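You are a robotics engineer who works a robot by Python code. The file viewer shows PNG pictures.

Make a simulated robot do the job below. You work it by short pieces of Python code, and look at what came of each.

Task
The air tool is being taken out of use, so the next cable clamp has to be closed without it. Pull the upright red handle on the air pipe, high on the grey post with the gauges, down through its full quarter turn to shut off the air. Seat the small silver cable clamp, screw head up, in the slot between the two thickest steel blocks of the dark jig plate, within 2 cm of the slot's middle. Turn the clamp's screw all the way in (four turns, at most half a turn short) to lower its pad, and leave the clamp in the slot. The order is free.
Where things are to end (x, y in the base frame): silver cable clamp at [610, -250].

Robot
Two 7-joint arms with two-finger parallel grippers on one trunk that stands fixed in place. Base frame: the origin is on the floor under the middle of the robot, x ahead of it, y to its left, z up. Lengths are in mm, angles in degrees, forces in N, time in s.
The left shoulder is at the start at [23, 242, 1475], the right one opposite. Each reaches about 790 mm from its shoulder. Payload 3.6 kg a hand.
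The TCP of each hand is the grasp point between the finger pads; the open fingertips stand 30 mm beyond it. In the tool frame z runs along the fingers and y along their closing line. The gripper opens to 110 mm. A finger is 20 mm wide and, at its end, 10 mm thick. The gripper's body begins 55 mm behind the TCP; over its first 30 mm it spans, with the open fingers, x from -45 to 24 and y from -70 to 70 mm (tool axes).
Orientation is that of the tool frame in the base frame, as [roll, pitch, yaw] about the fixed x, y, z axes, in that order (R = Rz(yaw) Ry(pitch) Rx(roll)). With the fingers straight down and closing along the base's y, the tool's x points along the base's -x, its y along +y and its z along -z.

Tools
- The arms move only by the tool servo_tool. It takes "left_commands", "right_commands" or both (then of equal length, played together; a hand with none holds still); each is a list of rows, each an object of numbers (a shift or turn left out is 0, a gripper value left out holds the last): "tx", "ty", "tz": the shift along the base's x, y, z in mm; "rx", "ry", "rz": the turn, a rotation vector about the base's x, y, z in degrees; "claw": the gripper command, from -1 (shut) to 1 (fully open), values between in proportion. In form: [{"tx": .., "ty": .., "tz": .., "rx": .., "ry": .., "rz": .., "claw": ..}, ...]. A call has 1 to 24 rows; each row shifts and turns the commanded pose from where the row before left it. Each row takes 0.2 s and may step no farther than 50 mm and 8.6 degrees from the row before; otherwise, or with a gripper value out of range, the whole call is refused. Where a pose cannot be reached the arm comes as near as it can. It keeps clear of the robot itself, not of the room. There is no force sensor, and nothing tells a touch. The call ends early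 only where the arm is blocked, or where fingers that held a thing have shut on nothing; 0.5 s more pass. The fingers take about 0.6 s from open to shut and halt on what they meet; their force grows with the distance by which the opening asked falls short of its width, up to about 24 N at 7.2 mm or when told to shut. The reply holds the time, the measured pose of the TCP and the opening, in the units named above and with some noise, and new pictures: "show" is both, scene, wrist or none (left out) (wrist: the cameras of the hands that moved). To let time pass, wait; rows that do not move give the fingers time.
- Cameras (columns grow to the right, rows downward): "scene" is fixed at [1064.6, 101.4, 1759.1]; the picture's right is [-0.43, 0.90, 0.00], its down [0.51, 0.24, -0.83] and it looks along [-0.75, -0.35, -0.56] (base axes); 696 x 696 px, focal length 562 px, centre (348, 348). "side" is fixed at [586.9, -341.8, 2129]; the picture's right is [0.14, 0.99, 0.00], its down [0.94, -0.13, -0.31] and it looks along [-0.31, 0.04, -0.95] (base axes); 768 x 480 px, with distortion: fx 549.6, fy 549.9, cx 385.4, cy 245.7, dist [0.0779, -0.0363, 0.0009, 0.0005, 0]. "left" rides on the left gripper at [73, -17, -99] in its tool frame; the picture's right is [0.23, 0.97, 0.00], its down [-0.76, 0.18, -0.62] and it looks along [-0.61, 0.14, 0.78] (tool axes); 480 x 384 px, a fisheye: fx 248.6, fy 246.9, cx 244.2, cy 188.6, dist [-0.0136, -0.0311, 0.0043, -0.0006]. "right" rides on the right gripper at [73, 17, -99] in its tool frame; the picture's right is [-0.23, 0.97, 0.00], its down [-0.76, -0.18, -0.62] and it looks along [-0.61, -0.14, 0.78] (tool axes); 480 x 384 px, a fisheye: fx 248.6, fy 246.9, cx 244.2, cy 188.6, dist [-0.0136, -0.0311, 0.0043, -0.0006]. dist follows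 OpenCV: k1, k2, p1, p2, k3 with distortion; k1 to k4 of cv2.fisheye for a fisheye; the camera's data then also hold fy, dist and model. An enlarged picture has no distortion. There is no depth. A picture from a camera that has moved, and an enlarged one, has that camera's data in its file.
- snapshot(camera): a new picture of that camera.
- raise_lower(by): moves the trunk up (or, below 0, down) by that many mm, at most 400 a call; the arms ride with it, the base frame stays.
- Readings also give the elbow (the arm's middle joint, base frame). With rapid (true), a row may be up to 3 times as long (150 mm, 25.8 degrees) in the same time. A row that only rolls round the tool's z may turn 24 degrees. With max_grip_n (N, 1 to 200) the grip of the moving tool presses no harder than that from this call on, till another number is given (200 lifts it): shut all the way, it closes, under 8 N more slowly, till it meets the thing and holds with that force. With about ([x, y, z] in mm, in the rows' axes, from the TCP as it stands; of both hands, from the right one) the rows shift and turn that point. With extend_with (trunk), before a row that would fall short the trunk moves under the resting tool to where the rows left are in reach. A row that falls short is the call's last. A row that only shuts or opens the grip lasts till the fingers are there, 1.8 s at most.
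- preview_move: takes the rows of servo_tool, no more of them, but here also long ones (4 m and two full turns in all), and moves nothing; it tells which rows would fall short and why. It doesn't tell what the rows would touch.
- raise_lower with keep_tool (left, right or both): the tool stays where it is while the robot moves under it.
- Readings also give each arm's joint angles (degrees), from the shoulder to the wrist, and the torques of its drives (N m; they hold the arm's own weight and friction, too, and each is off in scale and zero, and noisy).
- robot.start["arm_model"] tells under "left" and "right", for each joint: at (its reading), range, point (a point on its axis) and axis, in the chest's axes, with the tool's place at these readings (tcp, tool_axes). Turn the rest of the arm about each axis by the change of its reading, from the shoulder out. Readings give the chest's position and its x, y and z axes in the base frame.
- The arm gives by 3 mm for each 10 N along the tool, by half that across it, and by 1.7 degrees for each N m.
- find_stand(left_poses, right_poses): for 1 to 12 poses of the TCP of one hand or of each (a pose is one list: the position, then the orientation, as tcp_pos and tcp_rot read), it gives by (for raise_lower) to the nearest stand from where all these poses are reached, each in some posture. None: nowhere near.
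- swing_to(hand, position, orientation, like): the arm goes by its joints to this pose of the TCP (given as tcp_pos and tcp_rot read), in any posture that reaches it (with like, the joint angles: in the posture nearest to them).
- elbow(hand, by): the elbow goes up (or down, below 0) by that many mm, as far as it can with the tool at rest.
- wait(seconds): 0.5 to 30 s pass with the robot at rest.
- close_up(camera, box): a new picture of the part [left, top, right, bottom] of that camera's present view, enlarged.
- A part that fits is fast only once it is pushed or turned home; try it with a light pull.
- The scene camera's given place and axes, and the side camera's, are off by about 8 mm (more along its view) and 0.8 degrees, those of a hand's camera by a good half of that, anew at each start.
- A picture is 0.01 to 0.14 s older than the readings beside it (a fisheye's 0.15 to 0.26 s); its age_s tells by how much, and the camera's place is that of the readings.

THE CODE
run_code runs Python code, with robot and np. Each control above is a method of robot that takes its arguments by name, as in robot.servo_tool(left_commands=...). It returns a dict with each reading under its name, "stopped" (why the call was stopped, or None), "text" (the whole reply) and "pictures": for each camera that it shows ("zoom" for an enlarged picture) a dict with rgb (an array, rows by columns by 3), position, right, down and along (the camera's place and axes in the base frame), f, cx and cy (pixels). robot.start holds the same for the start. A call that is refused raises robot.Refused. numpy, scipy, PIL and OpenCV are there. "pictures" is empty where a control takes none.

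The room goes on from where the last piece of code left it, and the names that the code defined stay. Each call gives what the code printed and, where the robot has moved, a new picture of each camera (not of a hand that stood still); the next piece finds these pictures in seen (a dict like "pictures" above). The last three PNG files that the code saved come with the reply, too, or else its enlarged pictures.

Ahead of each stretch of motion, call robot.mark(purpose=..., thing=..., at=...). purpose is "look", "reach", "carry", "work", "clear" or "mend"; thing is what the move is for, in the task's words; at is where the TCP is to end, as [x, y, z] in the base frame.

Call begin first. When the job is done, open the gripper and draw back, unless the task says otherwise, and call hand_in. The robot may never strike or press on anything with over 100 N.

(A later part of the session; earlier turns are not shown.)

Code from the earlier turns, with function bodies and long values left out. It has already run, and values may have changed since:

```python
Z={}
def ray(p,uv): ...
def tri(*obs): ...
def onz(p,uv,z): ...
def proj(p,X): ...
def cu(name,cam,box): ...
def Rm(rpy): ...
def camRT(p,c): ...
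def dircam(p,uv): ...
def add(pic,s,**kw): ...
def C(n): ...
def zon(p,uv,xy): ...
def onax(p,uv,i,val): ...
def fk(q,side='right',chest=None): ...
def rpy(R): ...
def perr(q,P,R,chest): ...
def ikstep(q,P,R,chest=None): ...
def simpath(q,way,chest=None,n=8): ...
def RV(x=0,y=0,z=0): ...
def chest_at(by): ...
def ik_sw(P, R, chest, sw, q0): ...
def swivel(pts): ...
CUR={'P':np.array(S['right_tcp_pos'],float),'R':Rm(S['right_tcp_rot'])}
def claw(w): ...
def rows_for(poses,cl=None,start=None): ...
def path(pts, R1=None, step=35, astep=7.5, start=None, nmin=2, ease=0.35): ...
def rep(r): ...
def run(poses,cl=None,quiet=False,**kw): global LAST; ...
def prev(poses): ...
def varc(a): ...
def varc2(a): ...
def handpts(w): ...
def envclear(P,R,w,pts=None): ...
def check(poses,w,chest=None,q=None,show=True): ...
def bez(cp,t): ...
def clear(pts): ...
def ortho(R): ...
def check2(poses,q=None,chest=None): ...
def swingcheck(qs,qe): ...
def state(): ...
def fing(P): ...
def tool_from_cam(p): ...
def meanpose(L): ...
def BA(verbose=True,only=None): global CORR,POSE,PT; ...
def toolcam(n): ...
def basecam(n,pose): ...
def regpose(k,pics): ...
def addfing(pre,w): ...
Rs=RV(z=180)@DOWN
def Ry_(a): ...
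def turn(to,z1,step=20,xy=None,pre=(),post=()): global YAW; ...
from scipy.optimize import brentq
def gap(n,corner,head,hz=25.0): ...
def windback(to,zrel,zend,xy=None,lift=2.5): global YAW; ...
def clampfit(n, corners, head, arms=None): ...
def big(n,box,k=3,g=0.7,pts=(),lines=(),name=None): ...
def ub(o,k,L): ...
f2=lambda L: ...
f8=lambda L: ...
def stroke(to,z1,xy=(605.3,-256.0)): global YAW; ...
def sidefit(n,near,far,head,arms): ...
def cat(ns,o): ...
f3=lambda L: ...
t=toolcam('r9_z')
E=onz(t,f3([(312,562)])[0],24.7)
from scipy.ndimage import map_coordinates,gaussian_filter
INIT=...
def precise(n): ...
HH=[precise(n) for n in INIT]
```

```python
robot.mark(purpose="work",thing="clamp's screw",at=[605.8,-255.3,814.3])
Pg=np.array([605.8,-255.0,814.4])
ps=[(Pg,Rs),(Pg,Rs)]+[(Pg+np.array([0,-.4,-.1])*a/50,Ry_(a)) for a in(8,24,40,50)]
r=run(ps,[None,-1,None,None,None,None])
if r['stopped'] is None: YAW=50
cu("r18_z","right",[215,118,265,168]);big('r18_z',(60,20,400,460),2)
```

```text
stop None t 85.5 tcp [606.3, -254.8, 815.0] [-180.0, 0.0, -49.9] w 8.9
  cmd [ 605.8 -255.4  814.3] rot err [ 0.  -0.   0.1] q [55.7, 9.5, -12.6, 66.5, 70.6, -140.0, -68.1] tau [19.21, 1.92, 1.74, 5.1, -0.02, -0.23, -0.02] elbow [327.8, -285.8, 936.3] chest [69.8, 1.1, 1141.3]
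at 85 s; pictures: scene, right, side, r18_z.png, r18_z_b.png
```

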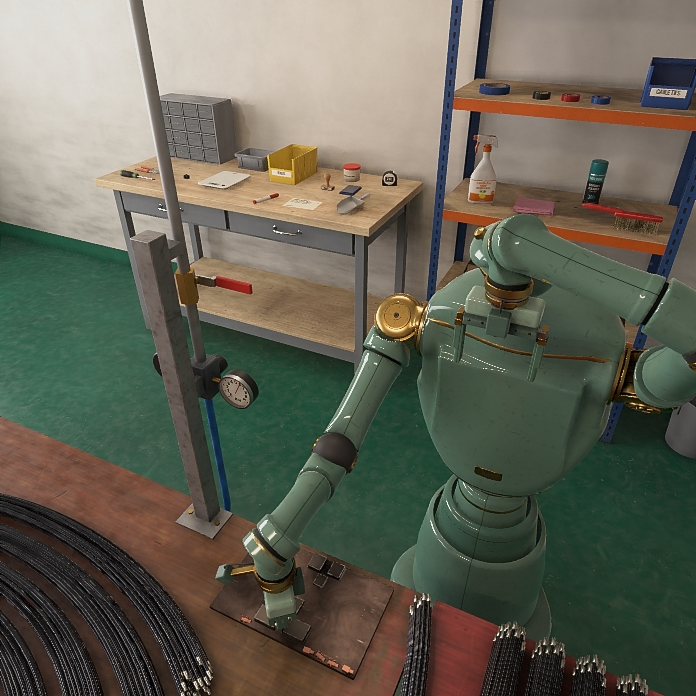

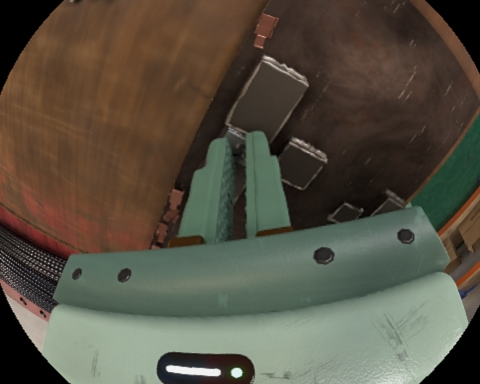

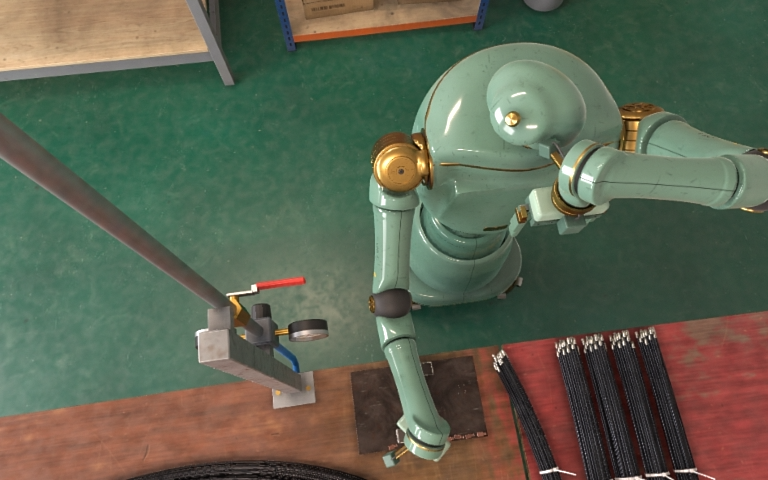

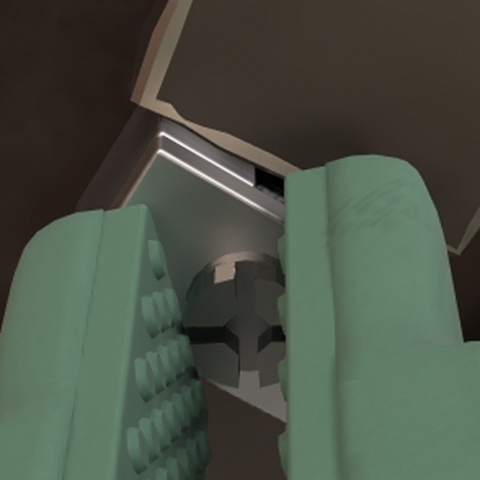

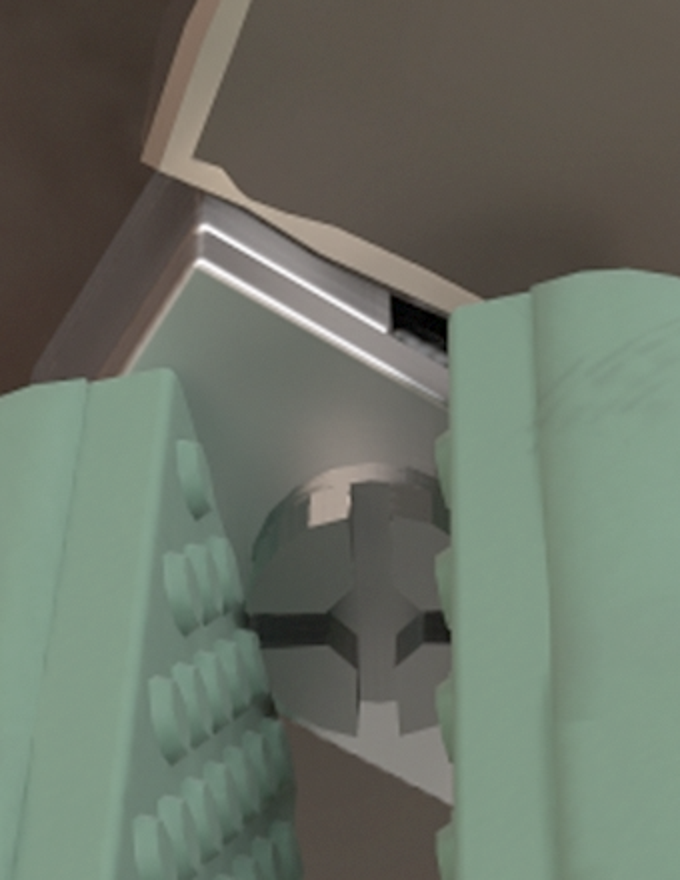

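```python
sidefit('r18_z',[(200,261),(440,400)],[(290,722),(450,804)],(372,626),[(258,648),(448,642)])
P0,R0=CUR['P'].copy(),CUR['R']
up=[(P0,R0),(P0+[0,0,5],R0),(P0+[0,0,16],R0)]
Pend=np.array([615.,-195,925])
ps=up+path([P0+[0,0,65],Pend],RV(y=-22)@R0,start=up[-1],step=26,ease=.15)
check2(ps);t=prev(ps);print(t)
if t.startswith('every'):
    robot.mark(purpose="clear",thing="silver cable clamp",at=Pend.tolist())
    r=run(ps,[claw(26),None,1.0]+[None]*(len(ps)-3));state()
    cu("sc19_z","scene",[255,595,315,655]);cu("sd19_z","side",[380,400,460,450]);cu("sc19_v","scene",[140,255,300,415])
```

```text
width 15.51 head_h 4.2 yaw 135.2 cross 55.3 [-0.84 -0.01 26.  ]
width 15.61 head_h 4.23 yaw 135.2 cross 55.3 [-1.29 -0.12 26.77]
[ 606. -255.  814.] [  56.   10.  -13.   67.   70. -140.  -68.] 0.0 sw -74 elbow [ 326. -286.  938.] [203, 238, 331, 242]
[ 606. -255.  819.] [  56.    9.  -12.   67.   71. -142.  -67.] 0.0 sw -74 elbow [ 327. -285.  938.] [203, 239, 331, 243]
[ 606. -255.  830.] [  56.    9.  -11.   68.   73. -145.  -65.] 0.0 sw -76 elbow [ 329. -283.  941.] [202, 241, 330, 245]
[ 606. -254.  845.] [  55.    9.  -10.   73.   74. -147.  -63.] 0.0 sw -76 elbow [ 325. -284.  936.] [199, 241, 332, 244]
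[ 607. -249.  861.] [  54.    9.  -10.   78.   74. -148.  -61.] 0.0 sw -76 elbow [ 321. -284.  932.] [197, 243, 334, 246]
[ 608. -240.  878.] [  54.    8.  -10.   83.   74. -148.  -60.] 0.0 sw -77 elbow [ 319. -281.  929.] [198, 249, 336, 250]
[ 610. -227.  896.] [  53.    8.  -11.   87.   72. -147.  -59.] 0.0 sw -77 elbow [ 319. -276.  928.] [201, 257, 337, 256]
[ 613. -211.  912.] [  54.    7.  -13.   90.   70. -146.  -58.] 0.0 sw -76 elbow [ 320. -271.  928.] [207, 266, 338, 263]
[ 615. -195.  925.] [  54.    6.  -14.   92.   68. -144.  -57.] 0.0 sw -76 elbow [ 322. -265.  929.] [214, 274, 338, 269]
every row is in reach
stop None t 88.1 tcp [615.2, -196.1, 925.0] [-162.9, -13.9, -52.3] w 109.5
  cmd [ 615. -195.  925.] rot err [-0.   0.1 -0.2] q [54.2, 6.1, -15.0, 92.1, 68.5, -143.9, -56.8] tau [19.72, -0.12, 2.0, 4.94, -0.04, 0.02, -0.12] elbow [322.0, -267.3, 929.1] chest [69.7, 0.9, 1141.3]
  sw -75 clear [213, 273, 338, 268]
at 88 s; pictures: scene, right, side, sc19_z.png, sd19_z.png, sc19_v.png
```

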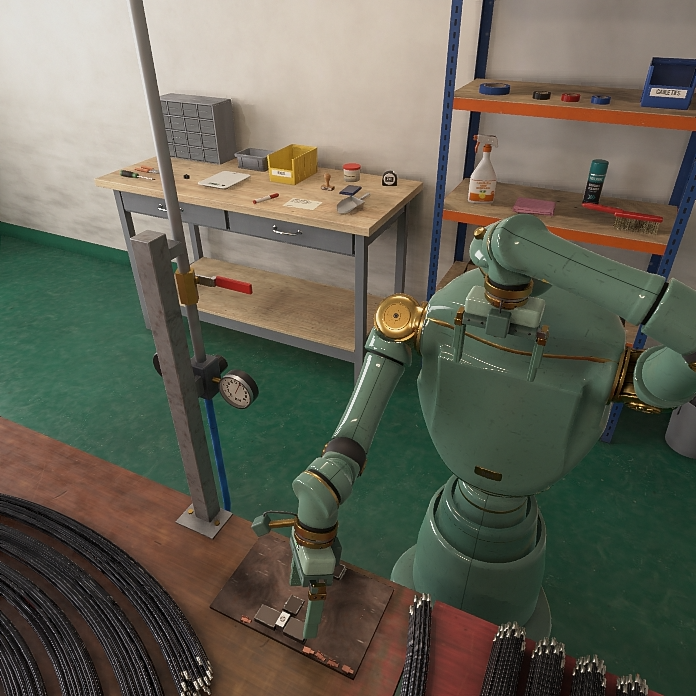

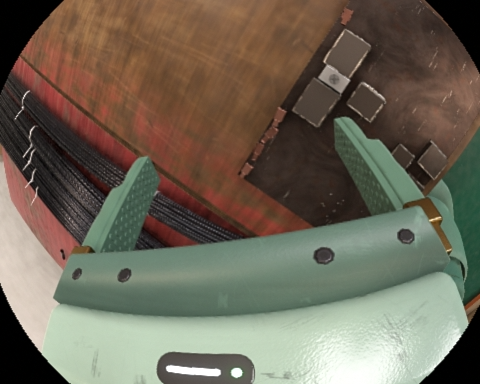

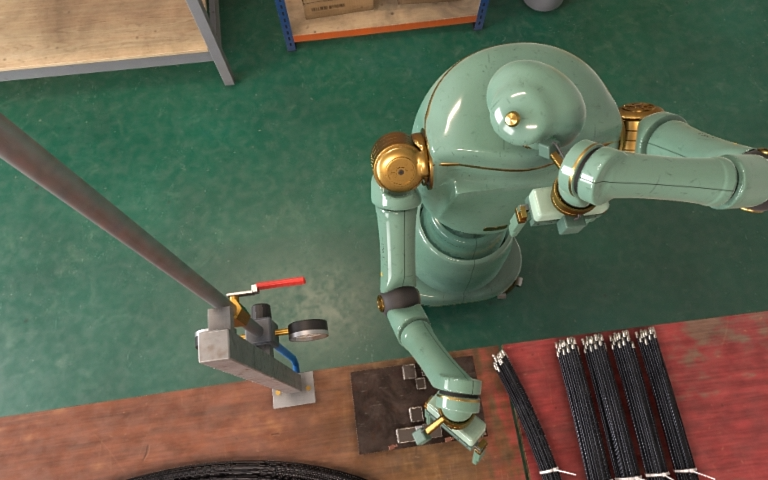

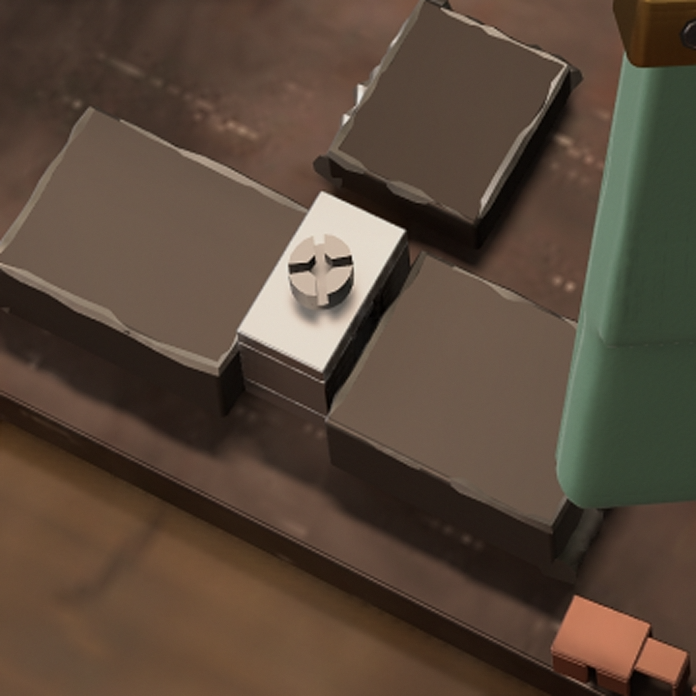

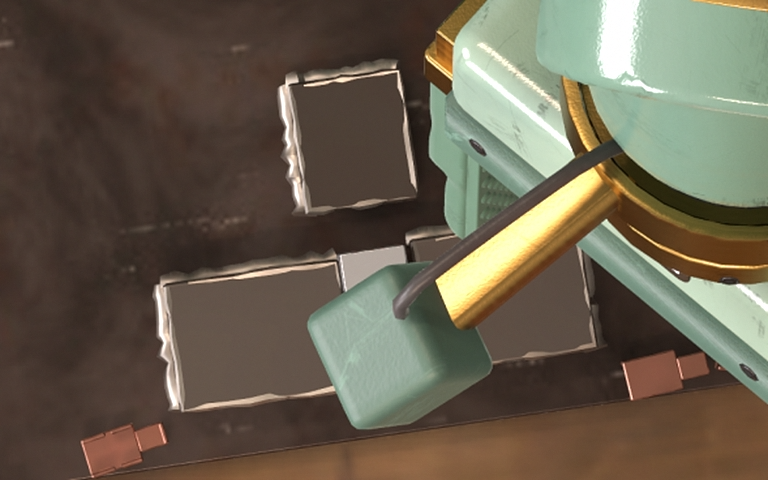

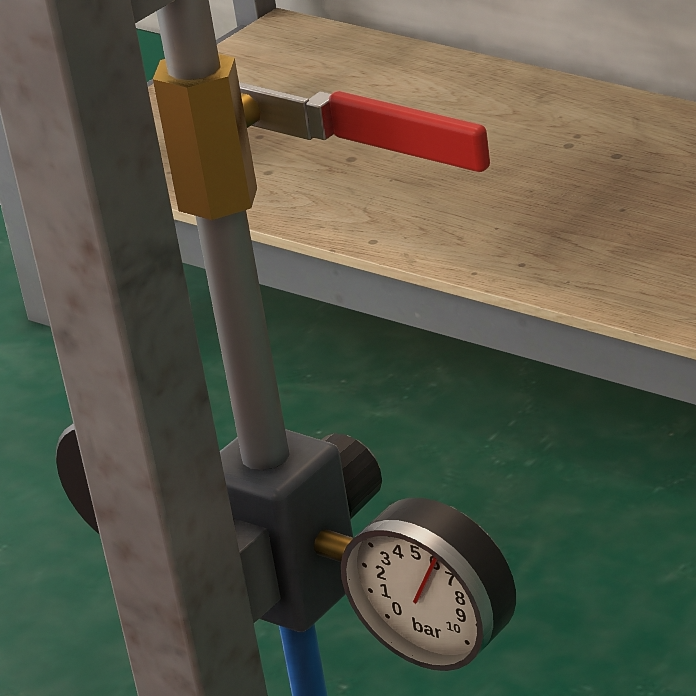

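```python
a=C('sc19_z');b=C('sd19_z')
print(tri((a,(323,192)),(b,(340,254))),tri((a,(406,231)),(b,(404,246))))
print('centre',np.mean([onz(a,u,783.3) for u in[(323,192),(406,231),(323,374),(237,333)]],0))
a=C('sc19_v');e1=onax(a,(339,137),0,356);e2=onax(a,(479,171),0,356);print('handle',90-np.degrees(np.arctan2(e2[2]-e1[2],e2[1]-e1[1])))
```

```text
(array([ 589.92, -263.9 ,  783.89]), [0.08, 0.08]) (array([ 590.22, -248.36,  784.74]), [0.06, 0.06])
centre [ 602.37 -256.38  783.3 ]
handle 89.84583839360882
at 88 s; pictures: none, as the robot has not moved
```

Request:
hand_in()

```text
Handed in.
```

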